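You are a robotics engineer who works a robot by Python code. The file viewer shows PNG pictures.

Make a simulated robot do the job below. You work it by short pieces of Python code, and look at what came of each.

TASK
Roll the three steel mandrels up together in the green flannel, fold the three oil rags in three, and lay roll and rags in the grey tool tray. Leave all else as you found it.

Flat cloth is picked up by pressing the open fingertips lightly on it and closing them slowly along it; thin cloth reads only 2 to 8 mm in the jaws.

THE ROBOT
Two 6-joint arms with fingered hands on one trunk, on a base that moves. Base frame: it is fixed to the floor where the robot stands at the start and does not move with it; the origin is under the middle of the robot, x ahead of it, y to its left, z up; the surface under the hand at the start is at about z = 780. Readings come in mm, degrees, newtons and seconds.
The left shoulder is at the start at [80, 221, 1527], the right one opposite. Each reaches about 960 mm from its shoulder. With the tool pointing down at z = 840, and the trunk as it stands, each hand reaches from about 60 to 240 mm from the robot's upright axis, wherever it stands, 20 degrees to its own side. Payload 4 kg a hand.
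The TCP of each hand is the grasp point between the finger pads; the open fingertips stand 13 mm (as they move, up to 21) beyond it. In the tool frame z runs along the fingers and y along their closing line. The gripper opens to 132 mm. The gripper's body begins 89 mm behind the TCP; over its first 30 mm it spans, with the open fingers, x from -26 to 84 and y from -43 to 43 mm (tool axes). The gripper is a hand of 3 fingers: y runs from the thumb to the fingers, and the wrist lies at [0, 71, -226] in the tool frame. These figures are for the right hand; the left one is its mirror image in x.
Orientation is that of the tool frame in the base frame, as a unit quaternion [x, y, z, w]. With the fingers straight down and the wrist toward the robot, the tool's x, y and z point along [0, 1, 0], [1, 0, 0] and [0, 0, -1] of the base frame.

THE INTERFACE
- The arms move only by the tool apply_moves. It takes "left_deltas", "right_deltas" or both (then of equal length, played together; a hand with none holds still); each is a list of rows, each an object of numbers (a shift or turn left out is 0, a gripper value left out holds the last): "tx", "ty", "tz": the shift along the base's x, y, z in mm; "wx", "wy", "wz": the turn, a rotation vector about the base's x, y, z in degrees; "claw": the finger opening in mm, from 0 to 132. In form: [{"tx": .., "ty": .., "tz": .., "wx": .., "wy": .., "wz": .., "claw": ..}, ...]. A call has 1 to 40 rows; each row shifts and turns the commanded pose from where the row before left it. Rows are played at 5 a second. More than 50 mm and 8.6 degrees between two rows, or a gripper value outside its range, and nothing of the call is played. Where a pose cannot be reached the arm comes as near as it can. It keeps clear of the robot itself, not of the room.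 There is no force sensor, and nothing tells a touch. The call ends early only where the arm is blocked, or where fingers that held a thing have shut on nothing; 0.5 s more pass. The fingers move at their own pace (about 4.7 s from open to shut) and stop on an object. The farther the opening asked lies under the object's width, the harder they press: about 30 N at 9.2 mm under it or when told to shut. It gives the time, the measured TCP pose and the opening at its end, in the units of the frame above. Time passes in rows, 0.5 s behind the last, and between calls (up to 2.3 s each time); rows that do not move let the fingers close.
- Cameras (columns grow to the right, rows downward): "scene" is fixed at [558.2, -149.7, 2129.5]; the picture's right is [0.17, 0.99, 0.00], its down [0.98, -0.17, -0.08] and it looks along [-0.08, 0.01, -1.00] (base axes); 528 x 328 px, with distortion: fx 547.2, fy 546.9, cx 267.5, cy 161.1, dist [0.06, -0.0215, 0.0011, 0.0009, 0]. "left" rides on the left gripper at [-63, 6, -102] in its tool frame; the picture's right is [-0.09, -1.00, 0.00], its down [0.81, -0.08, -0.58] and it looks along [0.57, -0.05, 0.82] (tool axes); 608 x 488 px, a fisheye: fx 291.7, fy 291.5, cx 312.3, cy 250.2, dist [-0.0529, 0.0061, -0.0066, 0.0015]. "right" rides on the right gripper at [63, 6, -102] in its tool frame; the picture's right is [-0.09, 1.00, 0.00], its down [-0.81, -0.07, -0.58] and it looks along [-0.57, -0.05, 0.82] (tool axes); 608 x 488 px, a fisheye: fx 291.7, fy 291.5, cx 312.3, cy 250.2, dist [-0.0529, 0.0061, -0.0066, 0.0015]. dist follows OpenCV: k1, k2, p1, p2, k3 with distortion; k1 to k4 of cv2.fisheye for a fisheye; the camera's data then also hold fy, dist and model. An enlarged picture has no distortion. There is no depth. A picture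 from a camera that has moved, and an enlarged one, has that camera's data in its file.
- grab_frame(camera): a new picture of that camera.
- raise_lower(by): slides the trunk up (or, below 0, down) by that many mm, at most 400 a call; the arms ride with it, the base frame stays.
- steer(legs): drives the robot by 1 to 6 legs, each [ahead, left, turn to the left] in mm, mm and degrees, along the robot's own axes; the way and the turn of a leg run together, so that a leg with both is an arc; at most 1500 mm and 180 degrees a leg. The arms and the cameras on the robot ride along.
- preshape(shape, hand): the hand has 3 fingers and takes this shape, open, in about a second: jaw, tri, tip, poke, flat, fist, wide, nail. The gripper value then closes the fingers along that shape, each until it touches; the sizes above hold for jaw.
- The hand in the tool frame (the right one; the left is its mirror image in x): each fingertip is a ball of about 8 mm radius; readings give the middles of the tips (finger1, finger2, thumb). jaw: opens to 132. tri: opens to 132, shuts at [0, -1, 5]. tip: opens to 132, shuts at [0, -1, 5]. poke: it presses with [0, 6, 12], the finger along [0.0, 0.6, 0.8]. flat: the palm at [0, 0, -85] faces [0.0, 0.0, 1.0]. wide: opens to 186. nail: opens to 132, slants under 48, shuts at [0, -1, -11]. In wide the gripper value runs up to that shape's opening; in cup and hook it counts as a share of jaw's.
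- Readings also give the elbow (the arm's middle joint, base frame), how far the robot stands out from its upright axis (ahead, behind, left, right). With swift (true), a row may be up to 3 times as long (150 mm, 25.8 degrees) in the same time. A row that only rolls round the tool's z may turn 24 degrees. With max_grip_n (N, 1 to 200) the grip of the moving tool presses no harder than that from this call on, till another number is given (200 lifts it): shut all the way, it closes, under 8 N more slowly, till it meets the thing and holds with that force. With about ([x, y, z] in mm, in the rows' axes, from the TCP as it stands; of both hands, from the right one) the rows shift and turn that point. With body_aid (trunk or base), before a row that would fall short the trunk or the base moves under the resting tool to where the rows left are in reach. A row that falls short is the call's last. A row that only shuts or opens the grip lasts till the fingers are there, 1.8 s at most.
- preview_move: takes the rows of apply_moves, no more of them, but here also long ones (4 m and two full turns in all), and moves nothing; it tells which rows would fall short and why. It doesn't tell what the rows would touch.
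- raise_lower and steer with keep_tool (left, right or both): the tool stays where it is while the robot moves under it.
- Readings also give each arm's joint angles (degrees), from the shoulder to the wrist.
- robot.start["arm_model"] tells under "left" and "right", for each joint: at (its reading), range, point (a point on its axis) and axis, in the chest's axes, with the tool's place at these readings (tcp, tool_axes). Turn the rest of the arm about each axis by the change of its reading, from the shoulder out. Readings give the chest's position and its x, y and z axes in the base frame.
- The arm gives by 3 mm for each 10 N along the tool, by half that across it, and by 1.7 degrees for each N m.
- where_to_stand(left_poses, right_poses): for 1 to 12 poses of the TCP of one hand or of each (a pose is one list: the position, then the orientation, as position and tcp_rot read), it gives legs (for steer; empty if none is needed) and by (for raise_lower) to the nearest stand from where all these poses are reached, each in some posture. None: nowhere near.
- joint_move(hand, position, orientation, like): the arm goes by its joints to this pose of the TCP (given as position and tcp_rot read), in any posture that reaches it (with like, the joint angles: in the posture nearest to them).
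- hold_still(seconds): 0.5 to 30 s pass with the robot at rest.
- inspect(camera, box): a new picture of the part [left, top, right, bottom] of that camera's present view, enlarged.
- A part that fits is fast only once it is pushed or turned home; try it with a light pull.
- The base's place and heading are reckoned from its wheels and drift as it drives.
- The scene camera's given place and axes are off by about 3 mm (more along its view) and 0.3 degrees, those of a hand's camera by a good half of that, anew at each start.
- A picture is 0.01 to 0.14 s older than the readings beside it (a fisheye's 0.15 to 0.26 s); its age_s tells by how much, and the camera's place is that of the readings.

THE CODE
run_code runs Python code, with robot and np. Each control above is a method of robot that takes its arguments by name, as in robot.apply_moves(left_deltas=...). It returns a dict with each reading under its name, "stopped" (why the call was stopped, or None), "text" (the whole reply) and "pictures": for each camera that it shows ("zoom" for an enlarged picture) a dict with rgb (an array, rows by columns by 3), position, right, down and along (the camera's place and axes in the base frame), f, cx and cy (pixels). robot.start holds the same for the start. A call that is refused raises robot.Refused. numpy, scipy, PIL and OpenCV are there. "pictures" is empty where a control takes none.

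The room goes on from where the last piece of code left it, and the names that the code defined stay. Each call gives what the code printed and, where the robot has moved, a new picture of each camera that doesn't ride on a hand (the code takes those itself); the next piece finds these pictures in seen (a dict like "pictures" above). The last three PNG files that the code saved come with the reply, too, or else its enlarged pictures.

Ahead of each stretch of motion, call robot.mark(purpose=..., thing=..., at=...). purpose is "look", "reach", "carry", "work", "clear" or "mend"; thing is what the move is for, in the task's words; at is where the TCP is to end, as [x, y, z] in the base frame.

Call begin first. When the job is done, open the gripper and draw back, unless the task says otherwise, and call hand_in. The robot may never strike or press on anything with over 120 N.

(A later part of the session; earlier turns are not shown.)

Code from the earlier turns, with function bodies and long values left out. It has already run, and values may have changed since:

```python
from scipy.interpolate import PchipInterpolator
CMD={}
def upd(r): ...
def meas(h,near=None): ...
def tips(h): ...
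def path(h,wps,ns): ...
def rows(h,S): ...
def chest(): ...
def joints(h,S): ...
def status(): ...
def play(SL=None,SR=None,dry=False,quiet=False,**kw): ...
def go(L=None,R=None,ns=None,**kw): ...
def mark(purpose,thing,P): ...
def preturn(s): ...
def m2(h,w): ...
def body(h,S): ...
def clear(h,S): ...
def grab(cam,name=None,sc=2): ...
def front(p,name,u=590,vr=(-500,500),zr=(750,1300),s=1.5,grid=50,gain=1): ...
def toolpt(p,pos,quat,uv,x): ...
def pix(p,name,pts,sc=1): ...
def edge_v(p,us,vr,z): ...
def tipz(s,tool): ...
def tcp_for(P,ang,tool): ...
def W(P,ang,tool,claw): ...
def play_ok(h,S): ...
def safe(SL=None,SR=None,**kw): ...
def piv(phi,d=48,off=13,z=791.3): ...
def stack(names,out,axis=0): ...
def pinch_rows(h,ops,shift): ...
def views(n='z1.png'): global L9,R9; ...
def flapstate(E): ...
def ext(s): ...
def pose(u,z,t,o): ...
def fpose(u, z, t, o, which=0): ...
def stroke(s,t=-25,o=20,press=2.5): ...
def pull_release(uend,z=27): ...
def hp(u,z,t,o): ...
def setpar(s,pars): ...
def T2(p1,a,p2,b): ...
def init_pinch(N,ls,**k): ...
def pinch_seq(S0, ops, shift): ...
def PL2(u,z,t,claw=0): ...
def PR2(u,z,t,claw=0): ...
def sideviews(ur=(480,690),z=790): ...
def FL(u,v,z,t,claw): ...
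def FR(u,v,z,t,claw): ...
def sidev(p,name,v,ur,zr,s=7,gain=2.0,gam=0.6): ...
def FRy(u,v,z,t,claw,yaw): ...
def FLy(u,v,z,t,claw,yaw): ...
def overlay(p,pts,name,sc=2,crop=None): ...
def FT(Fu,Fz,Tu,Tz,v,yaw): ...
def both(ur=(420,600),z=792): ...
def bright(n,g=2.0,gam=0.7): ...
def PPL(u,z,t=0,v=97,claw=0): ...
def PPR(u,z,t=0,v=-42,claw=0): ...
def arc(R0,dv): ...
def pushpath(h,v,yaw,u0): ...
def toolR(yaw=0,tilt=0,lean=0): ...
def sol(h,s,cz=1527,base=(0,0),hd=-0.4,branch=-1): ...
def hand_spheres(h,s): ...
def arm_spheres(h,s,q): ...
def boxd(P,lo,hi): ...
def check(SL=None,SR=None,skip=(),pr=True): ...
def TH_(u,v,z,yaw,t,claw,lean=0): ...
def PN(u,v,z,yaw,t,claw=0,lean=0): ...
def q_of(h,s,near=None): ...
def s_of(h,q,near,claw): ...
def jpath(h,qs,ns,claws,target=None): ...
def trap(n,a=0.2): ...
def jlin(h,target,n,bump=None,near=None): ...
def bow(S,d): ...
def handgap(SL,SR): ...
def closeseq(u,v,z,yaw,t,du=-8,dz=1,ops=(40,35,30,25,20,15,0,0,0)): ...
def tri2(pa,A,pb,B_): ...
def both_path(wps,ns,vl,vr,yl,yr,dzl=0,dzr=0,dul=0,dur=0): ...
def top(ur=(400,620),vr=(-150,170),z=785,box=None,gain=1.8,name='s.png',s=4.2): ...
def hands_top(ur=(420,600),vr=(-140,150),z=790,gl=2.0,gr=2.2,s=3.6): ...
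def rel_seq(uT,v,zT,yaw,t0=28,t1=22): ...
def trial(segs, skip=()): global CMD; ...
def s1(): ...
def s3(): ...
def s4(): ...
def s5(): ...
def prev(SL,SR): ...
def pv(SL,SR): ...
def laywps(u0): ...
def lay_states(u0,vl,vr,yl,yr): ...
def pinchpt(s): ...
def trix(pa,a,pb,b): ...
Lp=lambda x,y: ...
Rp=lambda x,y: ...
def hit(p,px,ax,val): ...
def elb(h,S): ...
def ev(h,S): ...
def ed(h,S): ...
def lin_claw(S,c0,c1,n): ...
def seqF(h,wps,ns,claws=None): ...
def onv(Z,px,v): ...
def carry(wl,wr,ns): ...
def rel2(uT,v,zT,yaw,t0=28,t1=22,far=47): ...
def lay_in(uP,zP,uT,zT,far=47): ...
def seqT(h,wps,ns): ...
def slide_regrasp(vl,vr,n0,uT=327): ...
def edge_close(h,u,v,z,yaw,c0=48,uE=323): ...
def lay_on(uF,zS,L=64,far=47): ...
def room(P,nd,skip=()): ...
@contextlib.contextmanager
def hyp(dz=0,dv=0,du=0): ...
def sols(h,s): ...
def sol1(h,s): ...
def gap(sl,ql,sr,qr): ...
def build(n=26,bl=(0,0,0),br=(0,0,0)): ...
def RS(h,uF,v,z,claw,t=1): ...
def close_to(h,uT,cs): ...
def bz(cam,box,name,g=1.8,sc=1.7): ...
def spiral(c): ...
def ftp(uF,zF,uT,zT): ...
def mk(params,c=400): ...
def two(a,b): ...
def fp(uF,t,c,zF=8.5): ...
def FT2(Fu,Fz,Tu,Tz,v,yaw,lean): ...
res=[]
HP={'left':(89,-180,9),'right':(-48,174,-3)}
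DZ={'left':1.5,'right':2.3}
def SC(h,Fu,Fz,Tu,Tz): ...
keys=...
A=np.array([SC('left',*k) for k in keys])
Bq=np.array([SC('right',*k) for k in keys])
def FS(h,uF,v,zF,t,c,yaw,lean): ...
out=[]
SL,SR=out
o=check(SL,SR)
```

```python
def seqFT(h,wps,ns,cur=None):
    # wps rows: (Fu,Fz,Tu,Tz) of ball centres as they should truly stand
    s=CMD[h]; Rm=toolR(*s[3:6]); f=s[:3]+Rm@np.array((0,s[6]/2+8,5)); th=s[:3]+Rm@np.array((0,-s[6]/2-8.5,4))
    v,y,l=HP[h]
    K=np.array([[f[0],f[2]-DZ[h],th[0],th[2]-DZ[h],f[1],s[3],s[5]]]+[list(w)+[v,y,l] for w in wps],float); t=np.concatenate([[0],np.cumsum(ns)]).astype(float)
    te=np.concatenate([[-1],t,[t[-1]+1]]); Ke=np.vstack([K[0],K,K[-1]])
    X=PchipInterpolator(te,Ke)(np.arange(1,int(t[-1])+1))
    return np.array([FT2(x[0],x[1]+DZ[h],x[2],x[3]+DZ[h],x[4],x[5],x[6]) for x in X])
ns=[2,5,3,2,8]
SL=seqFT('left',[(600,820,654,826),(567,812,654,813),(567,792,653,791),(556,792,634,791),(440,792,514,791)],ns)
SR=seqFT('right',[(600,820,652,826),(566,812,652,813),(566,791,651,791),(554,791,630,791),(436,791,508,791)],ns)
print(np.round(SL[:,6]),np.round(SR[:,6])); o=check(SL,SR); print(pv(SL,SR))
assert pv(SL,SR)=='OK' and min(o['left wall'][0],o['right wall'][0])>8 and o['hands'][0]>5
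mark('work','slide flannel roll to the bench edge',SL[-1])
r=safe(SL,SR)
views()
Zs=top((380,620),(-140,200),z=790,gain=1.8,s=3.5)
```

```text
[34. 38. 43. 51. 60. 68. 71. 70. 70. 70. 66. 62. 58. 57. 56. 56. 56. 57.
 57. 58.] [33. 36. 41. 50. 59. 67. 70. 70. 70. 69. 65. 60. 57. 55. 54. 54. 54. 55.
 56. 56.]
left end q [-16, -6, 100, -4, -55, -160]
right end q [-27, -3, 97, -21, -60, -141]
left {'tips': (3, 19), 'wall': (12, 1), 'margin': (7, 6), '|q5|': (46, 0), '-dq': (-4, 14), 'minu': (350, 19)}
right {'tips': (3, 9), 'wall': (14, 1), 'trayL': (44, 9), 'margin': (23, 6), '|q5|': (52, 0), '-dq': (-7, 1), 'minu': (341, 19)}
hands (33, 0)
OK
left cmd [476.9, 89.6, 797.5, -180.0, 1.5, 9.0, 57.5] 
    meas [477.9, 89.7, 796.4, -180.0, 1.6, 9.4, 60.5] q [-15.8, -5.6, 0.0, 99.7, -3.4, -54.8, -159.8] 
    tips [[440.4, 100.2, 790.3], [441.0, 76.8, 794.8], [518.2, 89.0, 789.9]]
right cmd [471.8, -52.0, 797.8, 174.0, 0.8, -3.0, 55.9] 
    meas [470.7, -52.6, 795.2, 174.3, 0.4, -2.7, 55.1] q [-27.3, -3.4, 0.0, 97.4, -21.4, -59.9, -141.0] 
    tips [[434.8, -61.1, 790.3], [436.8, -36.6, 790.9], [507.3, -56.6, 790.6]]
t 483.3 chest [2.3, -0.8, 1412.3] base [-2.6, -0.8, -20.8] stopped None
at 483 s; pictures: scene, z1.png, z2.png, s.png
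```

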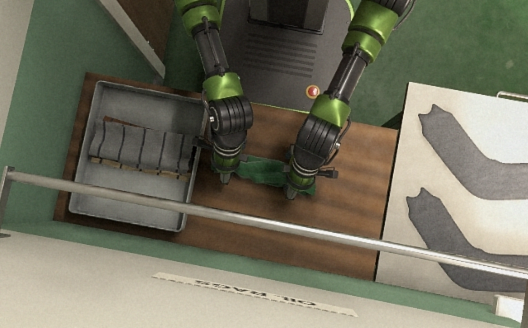

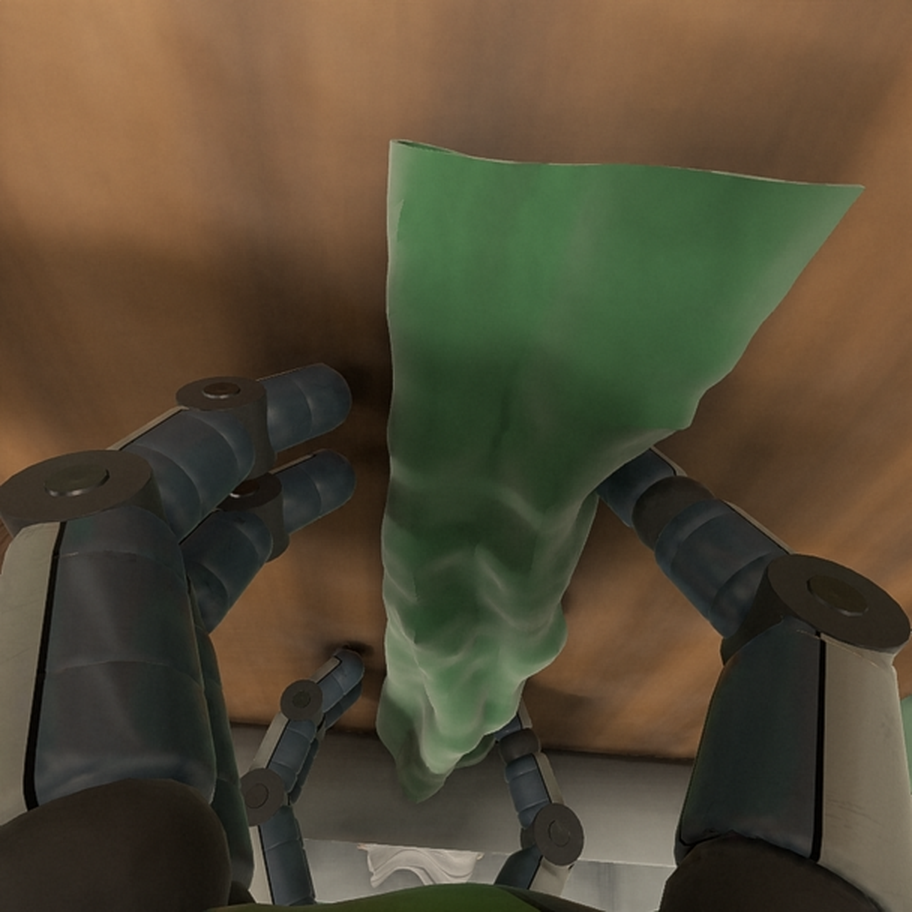

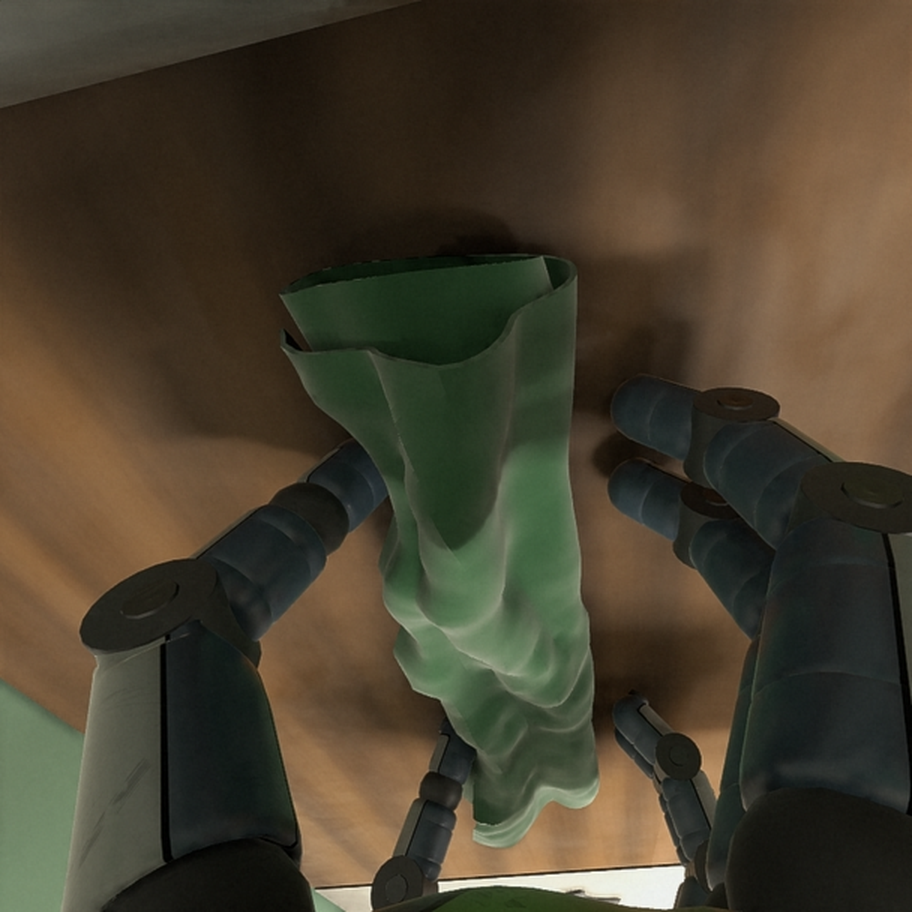

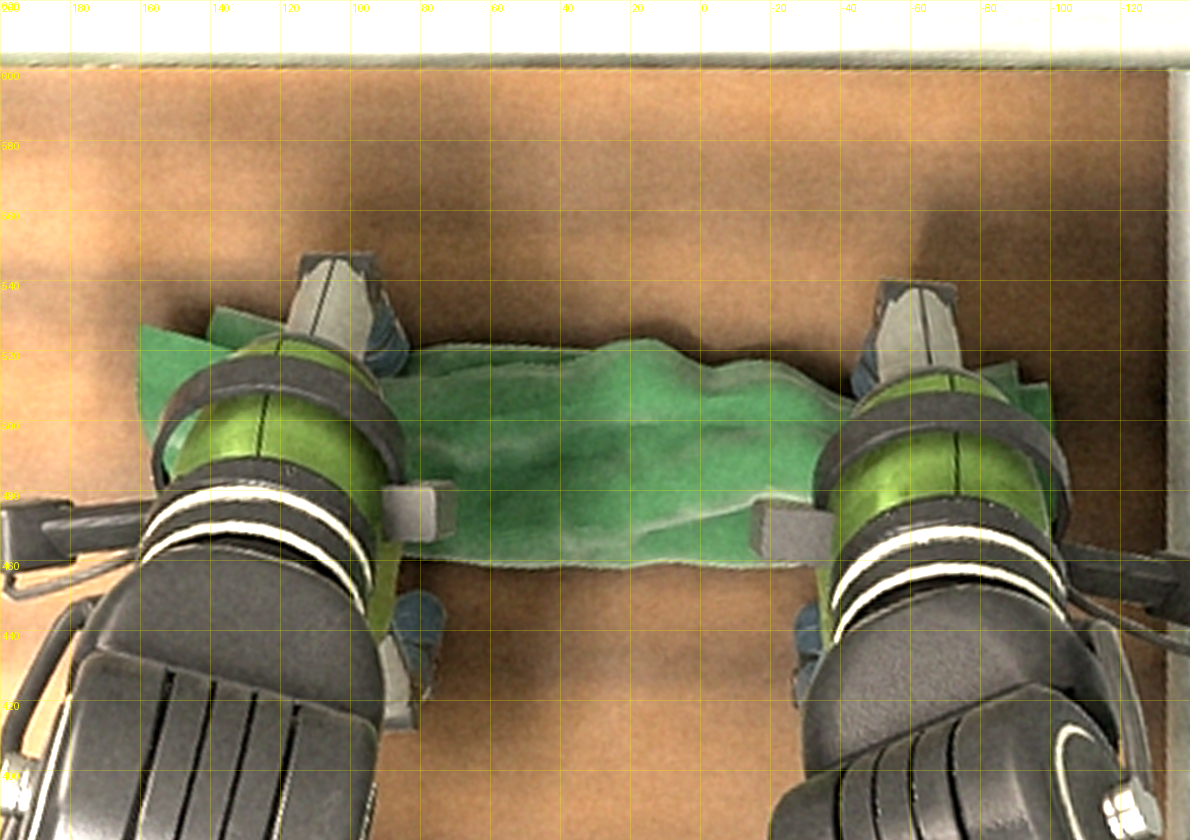

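```python
ns=[7,2,3]
SL=seqFT('left',[(332,792,408,791),(313,789,396,791),(312.5,770,390,791)],ns)
SR=seqFT('right',[(332,791,402,791),(314,788,390,791),(314,770,384,791)],ns)
print(np.round(SL[:,6]),np.round(SR[:,6])); o=check(SL,SR); print(pv(SL,SR),play_ok('left',SL),play_ok('right',SR))
def edged(h,S): return [round(boxd(hand_spheres(h,s)[0][:14],(325,-455,700),(700,334,780.3)),1) for s in S]
print(edged('left',SL),edged('right',SR))
assert pv(SL,SR)=='OK' and o['hands'][0]>5
r=safe(SL,SR)
views()
Zs=top((260,460),(-140,200),z=790,gain=1.8,s=3.5)
```

```text
[57. 57. 56. 55. 56. 57. 60. 65. 67. 64. 64. 64.] [55. 54. 53. 52. 51. 52. 54. 58. 60. 57. 57. 57.]
left end q [-34, -31, 112, -39, -37, -119]
right end q [-51, -24, 108, -53, -58, -103]
left {'tips': (-19, 11), 'margin': (13, 0), '|q5|': (37, 11), '-dq': (-13, 10), 'minu': (163, 11)}
right {'tips': (-17, 11), 'trayN': (42, 10), 'trayL': (42, 10), 'margin': (31, 0), '|q5|': (58, 10), '-dq': (-11, 10), 'minu': (155, 11)}
hands (48, 11)
OK True True
[np.float64(3.3), np.float64(3.3), np.float64(3.3), np.float64(3.3), np.float64(3.3), np.float64(3.3), np.float64(3.3), np.float64(3.6), np.float64(6.6), np.float64(4.5), np.float64(4.4), np.float64(4.5)] [np.float64(4.4), np.float64(4.4), np.float64(4.4), np.float64(4.4), np.float64(4.4), np.float64(4.4), np.float64(4.4), np.float64(4.9), np.float64(6.4), np.float64(2.9), np.float64(1.7), np.float64(1.7)]
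left cmd [349.9, 91.3, 786.1, -180.0, -14.4, 9.0, 63.8] 
    meas [350.6, 91.4, 784.4, -179.6, -14.1, 8.9, 64.0] q [-34.0, -30.4, 0.0, 112.3, -39.0, -37.4, -119.1] 
    tips [[313.1, 100.7, 768.0], [313.5, 77.5, 772.4], [391.3, 92.1, 790.3]]
right cmd [347.4, -52.3, 787.1, 174.0, -15.9, -3.0, 57.0] 
    meas [346.4, -53.0, 784.6, 174.1, -15.9, -3.0, 57.0] q [-51.6, -24.0, 0.0, 108.2, -53.4, -58.4, -102.2] 
    tips [[312.6, -60.8, 769.0], [313.3, -36.1, 770.1], [382.8, -57.6, 790.6]]
t 486.9 chest [0.8, -0.2, 1412.2] base [-2.6, -0.8, -20.8] stopped None
at 489 s; pictures: scene, z1.png, z2.png, s.png
```

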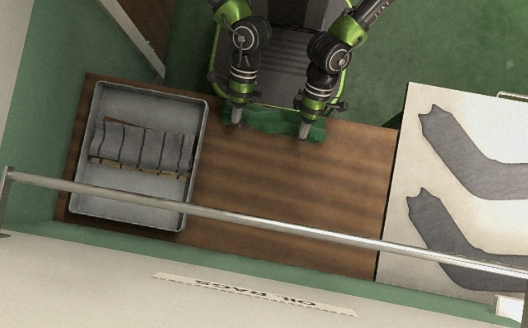

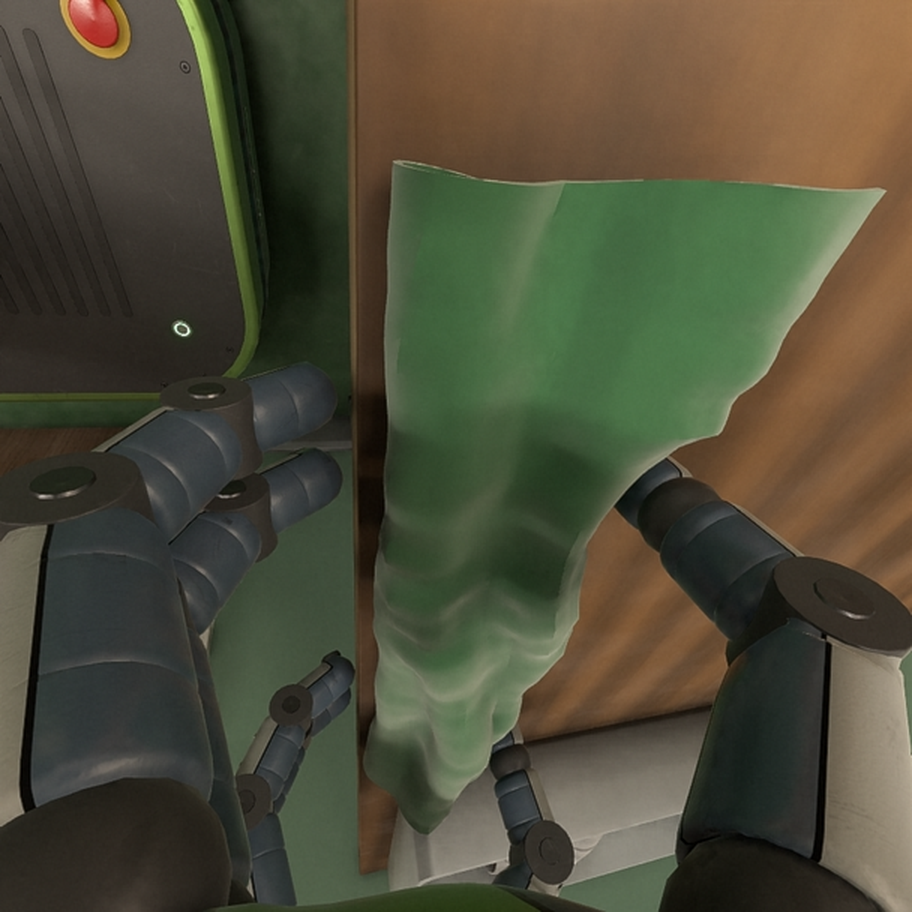

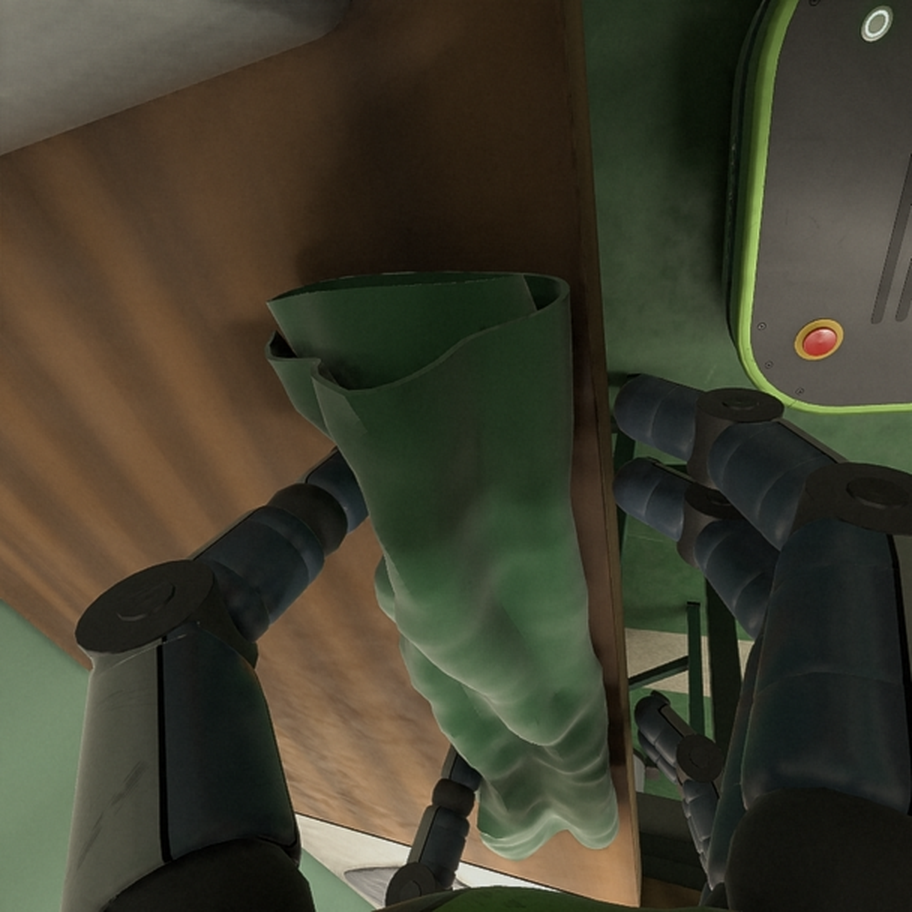

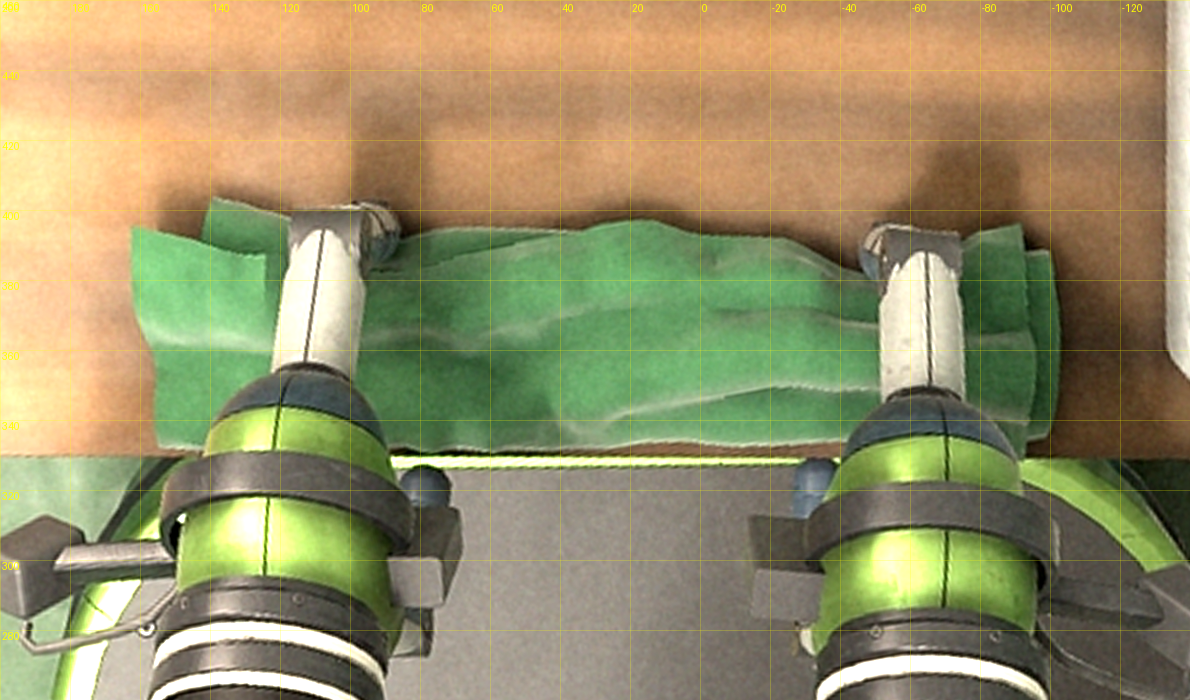

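```python
def seqFT_lin(h,wps,ns):
    s=CMD[h]; Rm=toolR(*s[3:6]); f=s[:3]+Rm@np.array((0,s[6]/2+8,5)); th=s[:3]+Rm@np.array((0,-s[6]/2-8.5,4))
    v,y,l=HP[h]
    K=np.array([[f[0],f[2]-DZ[h],th[0],th[2]-DZ[h]]]+[list(w) for w in wps],float); t=np.concatenate([[0],np.cumsum(ns)]).astype(float); tt=np.arange(1,int(t[-1])+1)
    X=np.stack([np.interp(tt,t,K[:,i]) for i in range(4)],1)
    return np.array([FT2(x[0],x[1]+DZ[h],x[2],x[3]+DZ[h],v,y,l) for x in X])
ns=[6,4,4]
SL=seqFT_lin('left',[(313.5,769.5,365,791),(313.5,770,348,791),(313.5,774,335,791.3)],ns)
SR=seqFT_lin('right',[(314,770,360,791),(314,770.5,345,791),(314,774.5,333.5,791.3)],ns)
print(np.round(SL[:,6]),np.round(SR[:,6]),np.round(SL[:,4]),np.round(SR[:,4])); o=check(SL,SR); print(pv(SL,SR),play_ok('left',SL),play_ok('right',SR))
assert pv(SL,SR)=='OK' and o['hands'][0]>5
mark('work','scoop flannel roll into both hands',SL[-1])
r=safe(SL,SR,max_grip_n=20)
views()
Zs=top((260,460),(-140,200),z=790,gain=1.8,s=3.5)
```

```text
[60. 55. 51. 47. 43. 39. 35. 31. 28. 24. 21. 17. 14. 11.] [53. 49. 45. 42. 38. 34. 31. 27. 24. 21. 18. 15. 12.  9.] [-15. -16. -17. -19. -20. -22. -23. -25. -27. -30. -31. -33. -35. -37.] [-17. -18. -19. -20. -22. -23. -25. -27. -29. -32. -33. -35. -36. -39.]
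left end q [-65, -35, 104, -87, -60, -63]
right end q [-76, -25, 98, -81, -78, -72]
left {'tips': (-19, 6), 'margin': (31, 13), '|q5|': (37, 3), '-dq': (-6, 8), 'minu': (67, 13)}
right {'tips': (-17, 0), 'rwall': (51, 12), 'trayN': (44, 0), 'trayL': (44, 0), 'margin': (31, 13), '|q5|': (59, 0), '-dq': (-3, 9), 'minu': (63, 13)}
hands (24, 13)
OK True True
left cmd [321.4, 90.9, 787.5, -180.0, -36.7, 9.0, 11.1] 
    meas [322.2, 91.5, 785.7, -180.2, -36.5, 9.0, 11.1] q [-64.7, -35.3, 0.0, 103.7, -86.8, -59.8, -63.4] 
    tips [[317.7, 100.9, 776.1], [314.6, 78.0, 776.3], [331.6, 91.8, 789.6]]
right cmd [320.7, -49.3, 788.6, 174.0, -38.5, -3.0, 9.3] 
    meas [319.5, -49.6, 786.3, 174.1, -38.6, -2.9, 8.1] q [-76.8, -25.2, 0.0, 97.8, -81.4, -79.1, -71.3] 
    tips [[313.3, -61.3, 777.8], [315.5, -36.7, 776.0], [329.5, -50.8, 789.8]]
t 494.2 chest [0.7, 0.2, 1412.2] base [-2.6, -0.8, -20.8] stopped None
at 494 s; pictures: scene, z1.png, z2.png, s.png
```

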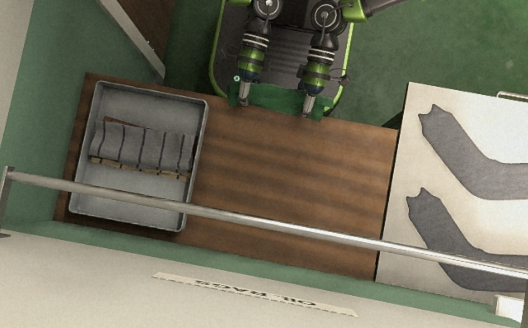

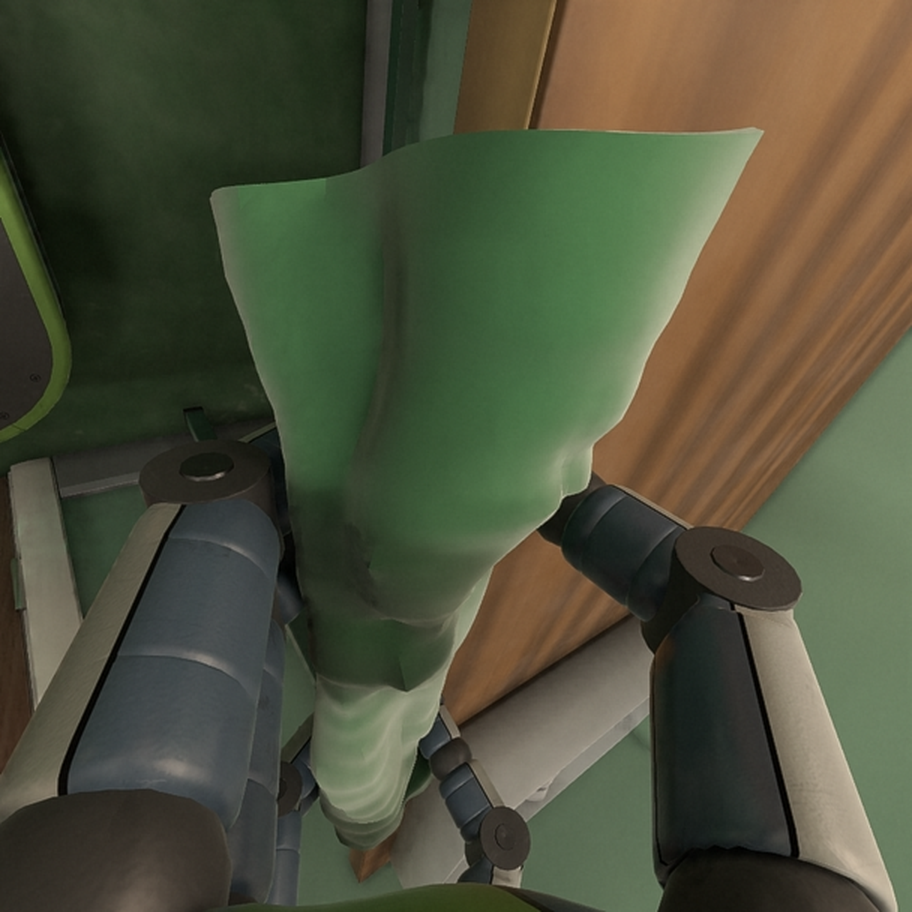

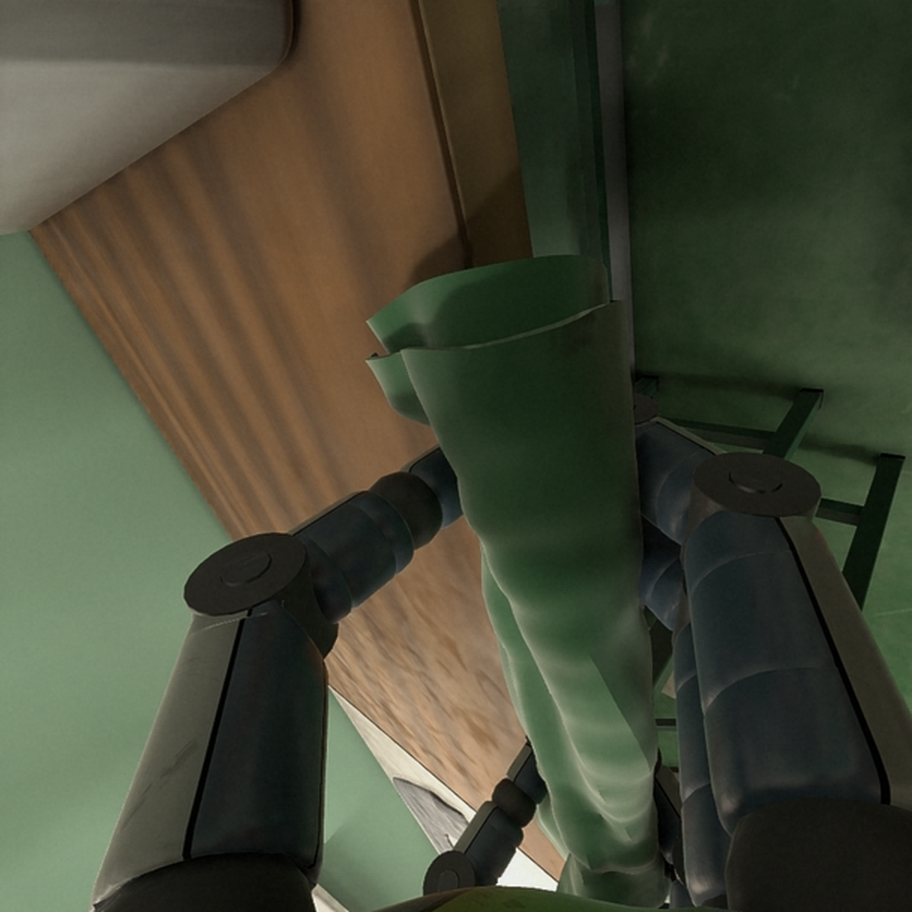

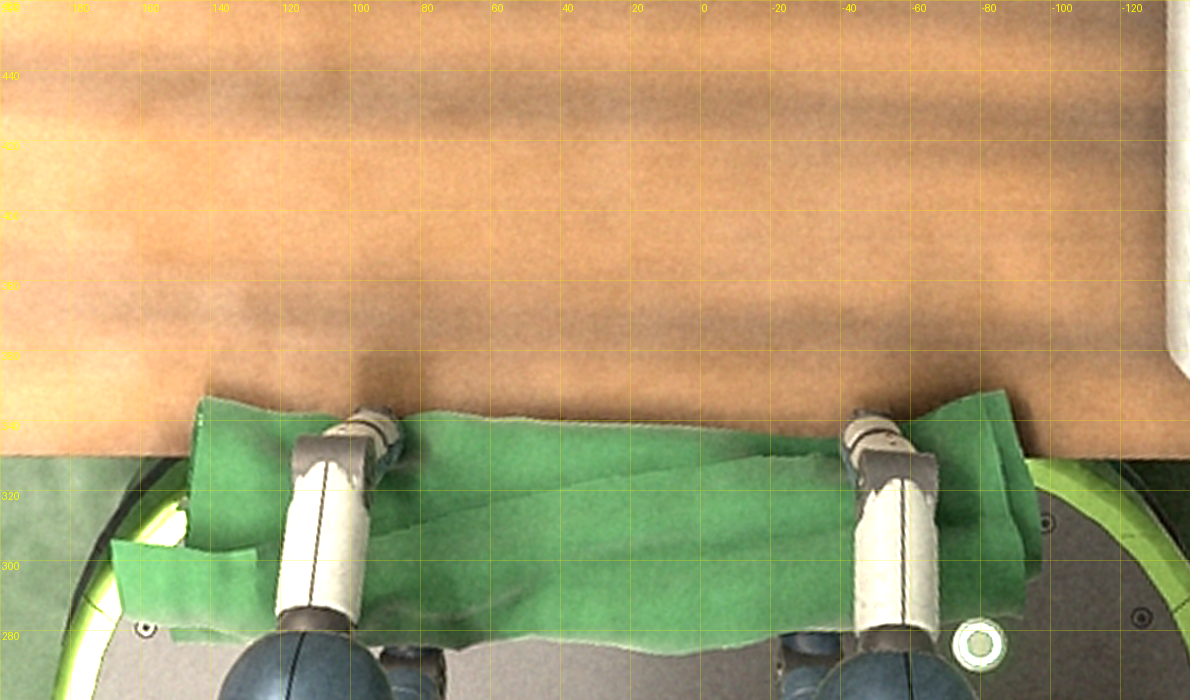

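```python
def lift(h,ds):
    out=[]
    for du,dz in ds:
        s=CMD[h].copy(); s[0]+=du; s[2]+=dz; s[6]=0; out.append(s)
    return np.array(out)
ds=[(-0.5,1),(-1,3),(-1,7),(0,14),(3,23),(7,31),(9,35)]
SL=lift('left',ds); SR=lift('right',ds)
assert pv(SL,SR)=='OK'
mark('carry','flannel roll with the mandrels',[603,-272,795])
r=safe(SL,SR,max_grip_n=10)
views()
Zs=top((260,460),(-140,200),z=825,gain=1.8,s=3.5)
```

```text
left cmd [330.4, 90.9, 822.5, -180.0, -36.7, 9.0, 0.0] 
    meas [331.1, 91.0, 820.3, -180.2, -36.5, 9.0, 6.5] q [-61.1, -37.0, 0.0, 110.8, -84.5, -56.8, -70.0] 
    tips [[326.6, 100.5, 810.7], [324.2, 77.7, 811.4], [341.0, 91.3, 823.4]]
right cmd [329.7, -49.3, 823.6, 174.0, -38.5, -3.0, 0.0] 
    meas [328.8, -50.4, 821.0, 174.1, -38.6, -2.8, 4.6] q [-74.1, -26.8, 0.0, 105.0, -80.9, -77.4, -77.3] 
    tips [[324.8, -61.5, 812.1], [325.0, -37.2, 811.9], [336.9, -51.0, 823.6]]
t 497.0 chest [1.0, -0.0, 1412.2] base [-2.6, -0.8, -20.8] stopped None
at 497 s; pictures: scene, z1.png, z2.png, s.png
```

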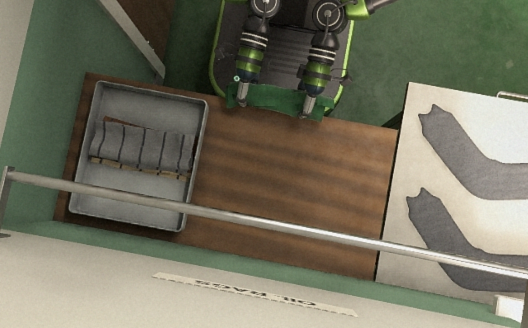

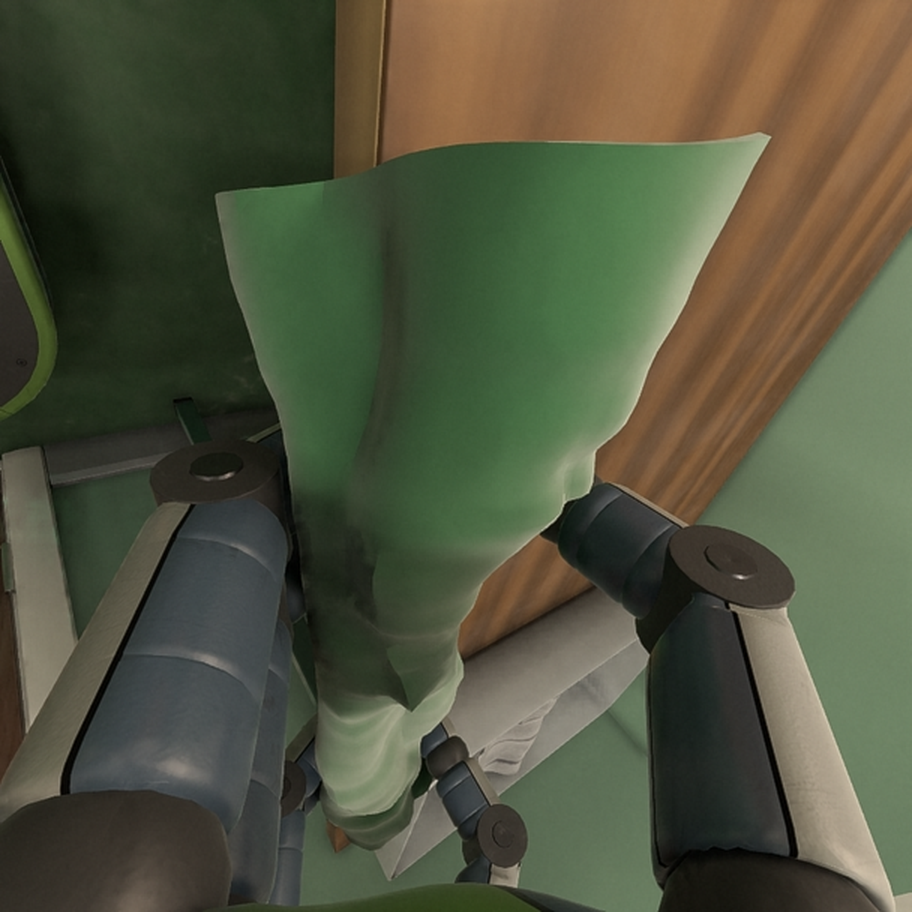

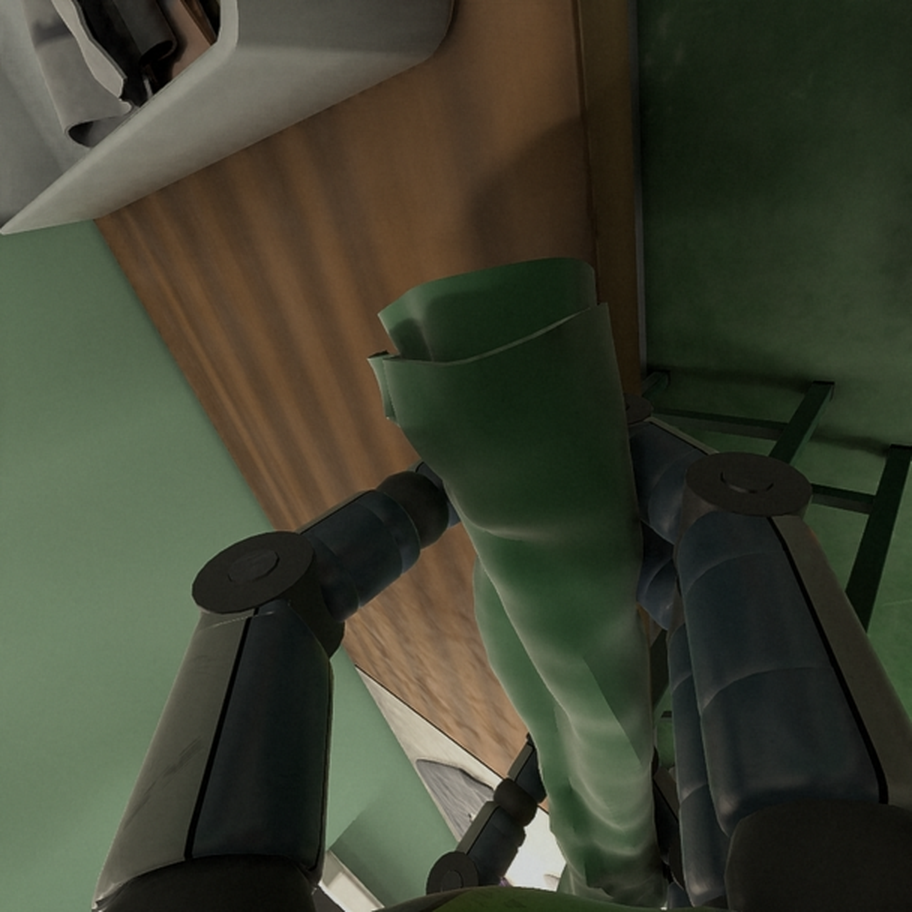

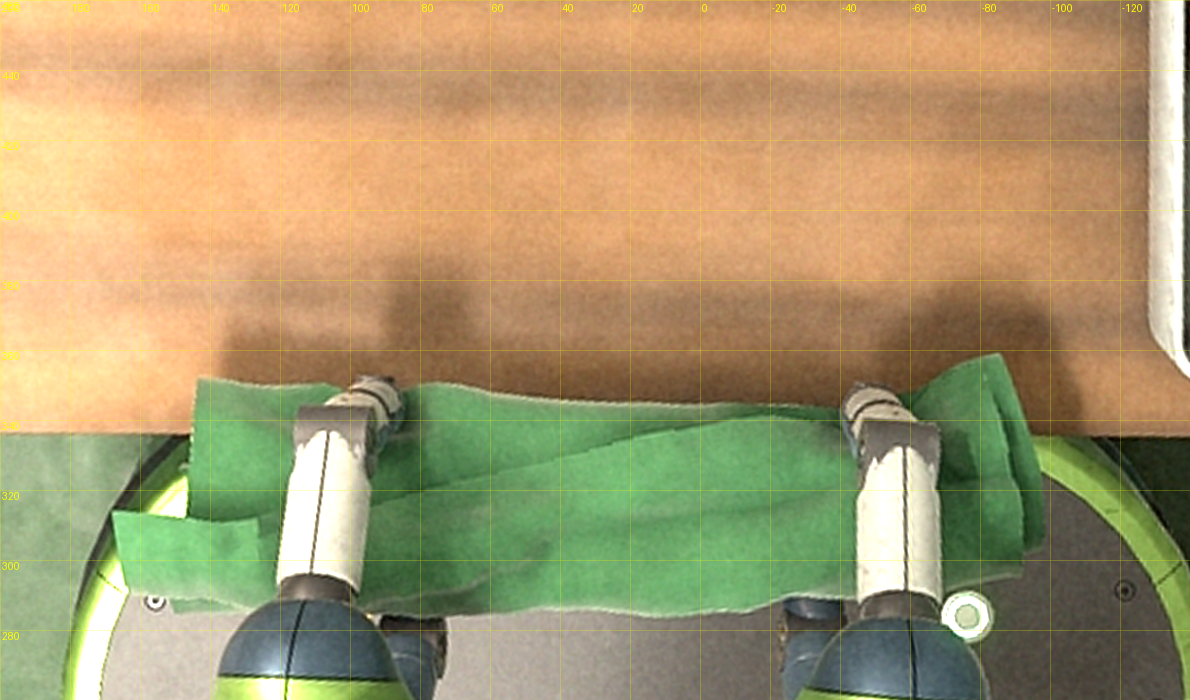

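```python
def pose(h,u,dv,z,t,yr=169):
    return np.array([u,(91 if h=='left' else -49.5)+dv,z+(0 if h=='left' else 1.0),(-180 if h=='left' else yr),t,(9 if h=='left' else -3),0.])
wp=[(390,-8,868,-30,173),(470,-50,890,-22,171),(540,-110,890,-16,169)]
SL=path('left',[pose('left',*w) for w in wp],[6,5,6]); SR=path('right',[pose('right',*w) for w in wp],[6,5,6])
o=check(SL,SR); print(pv(SL,SR),play_ok('left',SL),play_ok('right',SR))
with hyp(0,-112):
    for u,dv,z,t in ((540,-222,890,-16),(612,-297,880,-14),(612,-297,797,-12),(606,-297,797,-6),(606,-297,850,-6)):
        sl=pose('left',u,dv,z,t); sr=pose('right',u,dv,z,t); ql,ml=sol1('left',sl); qr,mr=sol1('right',sr)
        print(np.round(ql),round(ml),np.round(qr),round(mr),round(gap(sl,ql,sr,qr)),{k:round(v) for k,v in room(*arm_spheres('right',sr,qr)).items() if v<45})
```

```text
left end q [-32, 2, 102, -27, -54, -137]
right end q [-13, -6, 111, -23, -53, -150]
left {'tips': (25, 0), 'margin': (27, 7), '|q5|': (40, 6), '-dq': (-8, 4), 'minu': (80, 0)}
right {'tips': (27, 0), 'rwall': (45, 0), 'trayL': (40, 12), 'margin': (22, 16), '|q5|': (53, 14), '-dq': (-6, 9), 'minu': (75, 0)}
hands (25, 0)
OK True True
[ -32.    2.  102.  -27.  -54. -137.] 35 [ -13.   -6.  111.  -23.  -53. -150.] 22 33 {}
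[ -35.   18.   80.  -30.  -51. -132.] 40 [   0.    5.   98.   -9.  -50. -165.] 7 35 {'rwall': 28}
[ -34.   21.   63.  -34.  -40. -124.] 48 [   0.    6.   84.  -11.  -38. -163.] 9 37 {'tips': 3, 'wall': 44, 'rwall': 27, 'trayF': 10, 'trayR': 35}
[ -33.   23.   62.  -26.  -44. -131.] 41 [   1.    8.   83.   -7.  -45. -166.] 6 44 {'tips': 3, 'rwall': 25, 'trayF': 10, 'trayR': 34}
[ -33.   21.   73.  -22.  -52. -136.] 36 [   1.    8.   92.   -6.  -54. -167.] 5 44 {'rwall': 25, 'trayF': 40, 'trayR': 38}
at 497 s; pictures: scene
```

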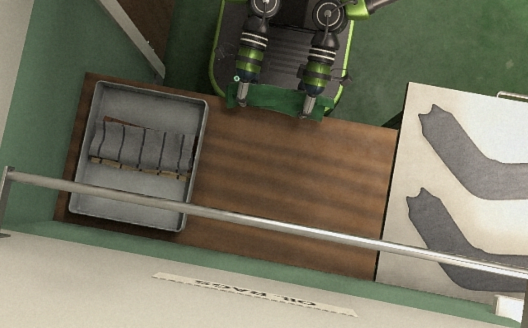

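```python
r=safe(SL,SR)
assert not r['stopped']
m0={h:meas(h) for h in CMD}
pl0=grab('left')
r=robot.steer(legs=[[0,-112,0]]); upd(r); print(r['stopped']); print(r['text'][:300])
for h in CMD:
    m1=meas(h); d=m1-m0[h]; print(h,np.round(d,1)); CMD[h][:2]+=d[:2]; CMD[h][3]+=d[3]
status()
views()
Zs=top((440,700),(-440,-20),z=895,gain=1.6,s=3)
```

```text
left cmd [540.0, -19.0, 890.0, -180.0, -16.0, 9.0, 0.0] 
    meas [540.8, -18.9, 887.4, -179.9, -15.9, 9.1, 6.5] q [-32.2, 1.4, 0.0, 102.4, -27.2, -53.5, -136.8] 
    tips [[535.4, -7.4, 879.6], [531.7, -32.1, 881.1], [551.2, -19.2, 886.9]]
right cmd [540.0, -159.5, 891.0, 169.0, -16.0, -3.0, 0.0] 
    meas [539.4, -160.3, 888.3, 168.9, -16.2, -2.6, 4.6] q [-13.3, -6.4, 0.0, 111.2, -23.4, -52.9, -149.2] 
    tips [[531.7, -171.3, 882.6], [533.5, -146.4, 881.8], [547.9, -161.6, 887.6]]
t 501.5 chest [2.7, -1.6, 1412.2] base [-2.6, -0.8, -20.8] stopped None
None
time_s: 503.5
left_position: [461.8, -310.3, 887.7]
left_tcp_rot: [-0.572, 0.804, -0.159, 0.013]
left_opening: 6.5
left_shape: jaw
left_fingertips: [[-12.6, 6.8, 4.2], [12.0, 11.0, 5.5], [0.2, -9.8, 3.4]]
left_joint angles: [-32.2, 1.5, 0.0, 102.4, -27.2, -53.5, -136.9]
left_elbow: [142.0, 36.0, 103
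left [ 2.00e-01 -1.11e+02  3.00e-01 -1.00e-01 -0.00e+00  1.00e-01  0.00e+00]
right [-1.000e-01 -1.112e+02 -3.000e-01  2.000e-01  2.000e-01 -3.000e-01
  0.000e+00]
left cmd [540.2, -130.0, 890.0, -180.1, -16.0, 9.0, 0.0] 
    meas [541.0, -129.9, 887.7, -180.0, -15.9, 9.3, 6.5] q [-32.2, 1.5, 0.0, 102.4, -27.2, -53.5, -136.9] 
    tips [[535.6, -118.4, 879.8], [531.9, -143.0, 881.4], [551.4, -130.2, 887.2]]
right cmd [539.9, -270.7, 891.0, 169.2, -16.0, -3.0, 0.0] 
    meas [539.3, -271.6, 888.0, 169.1, -16.1, -3.0, 4.6] q [-13.0, -6.4, 0.0, 111.2, -22.8, -52.8, -149.6] 
    tips [[531.6, -282.5, 882.2], [533.3, -257.6, 881.6], [547.7, -272.8, 887.3]]
t 503.5 chest [-36.1, -105.4, 1412.2] base [-36.0, -102.6, -20.7] stopped None
at 504 s; pictures: scene, z1.png, z2.png, s.png
```

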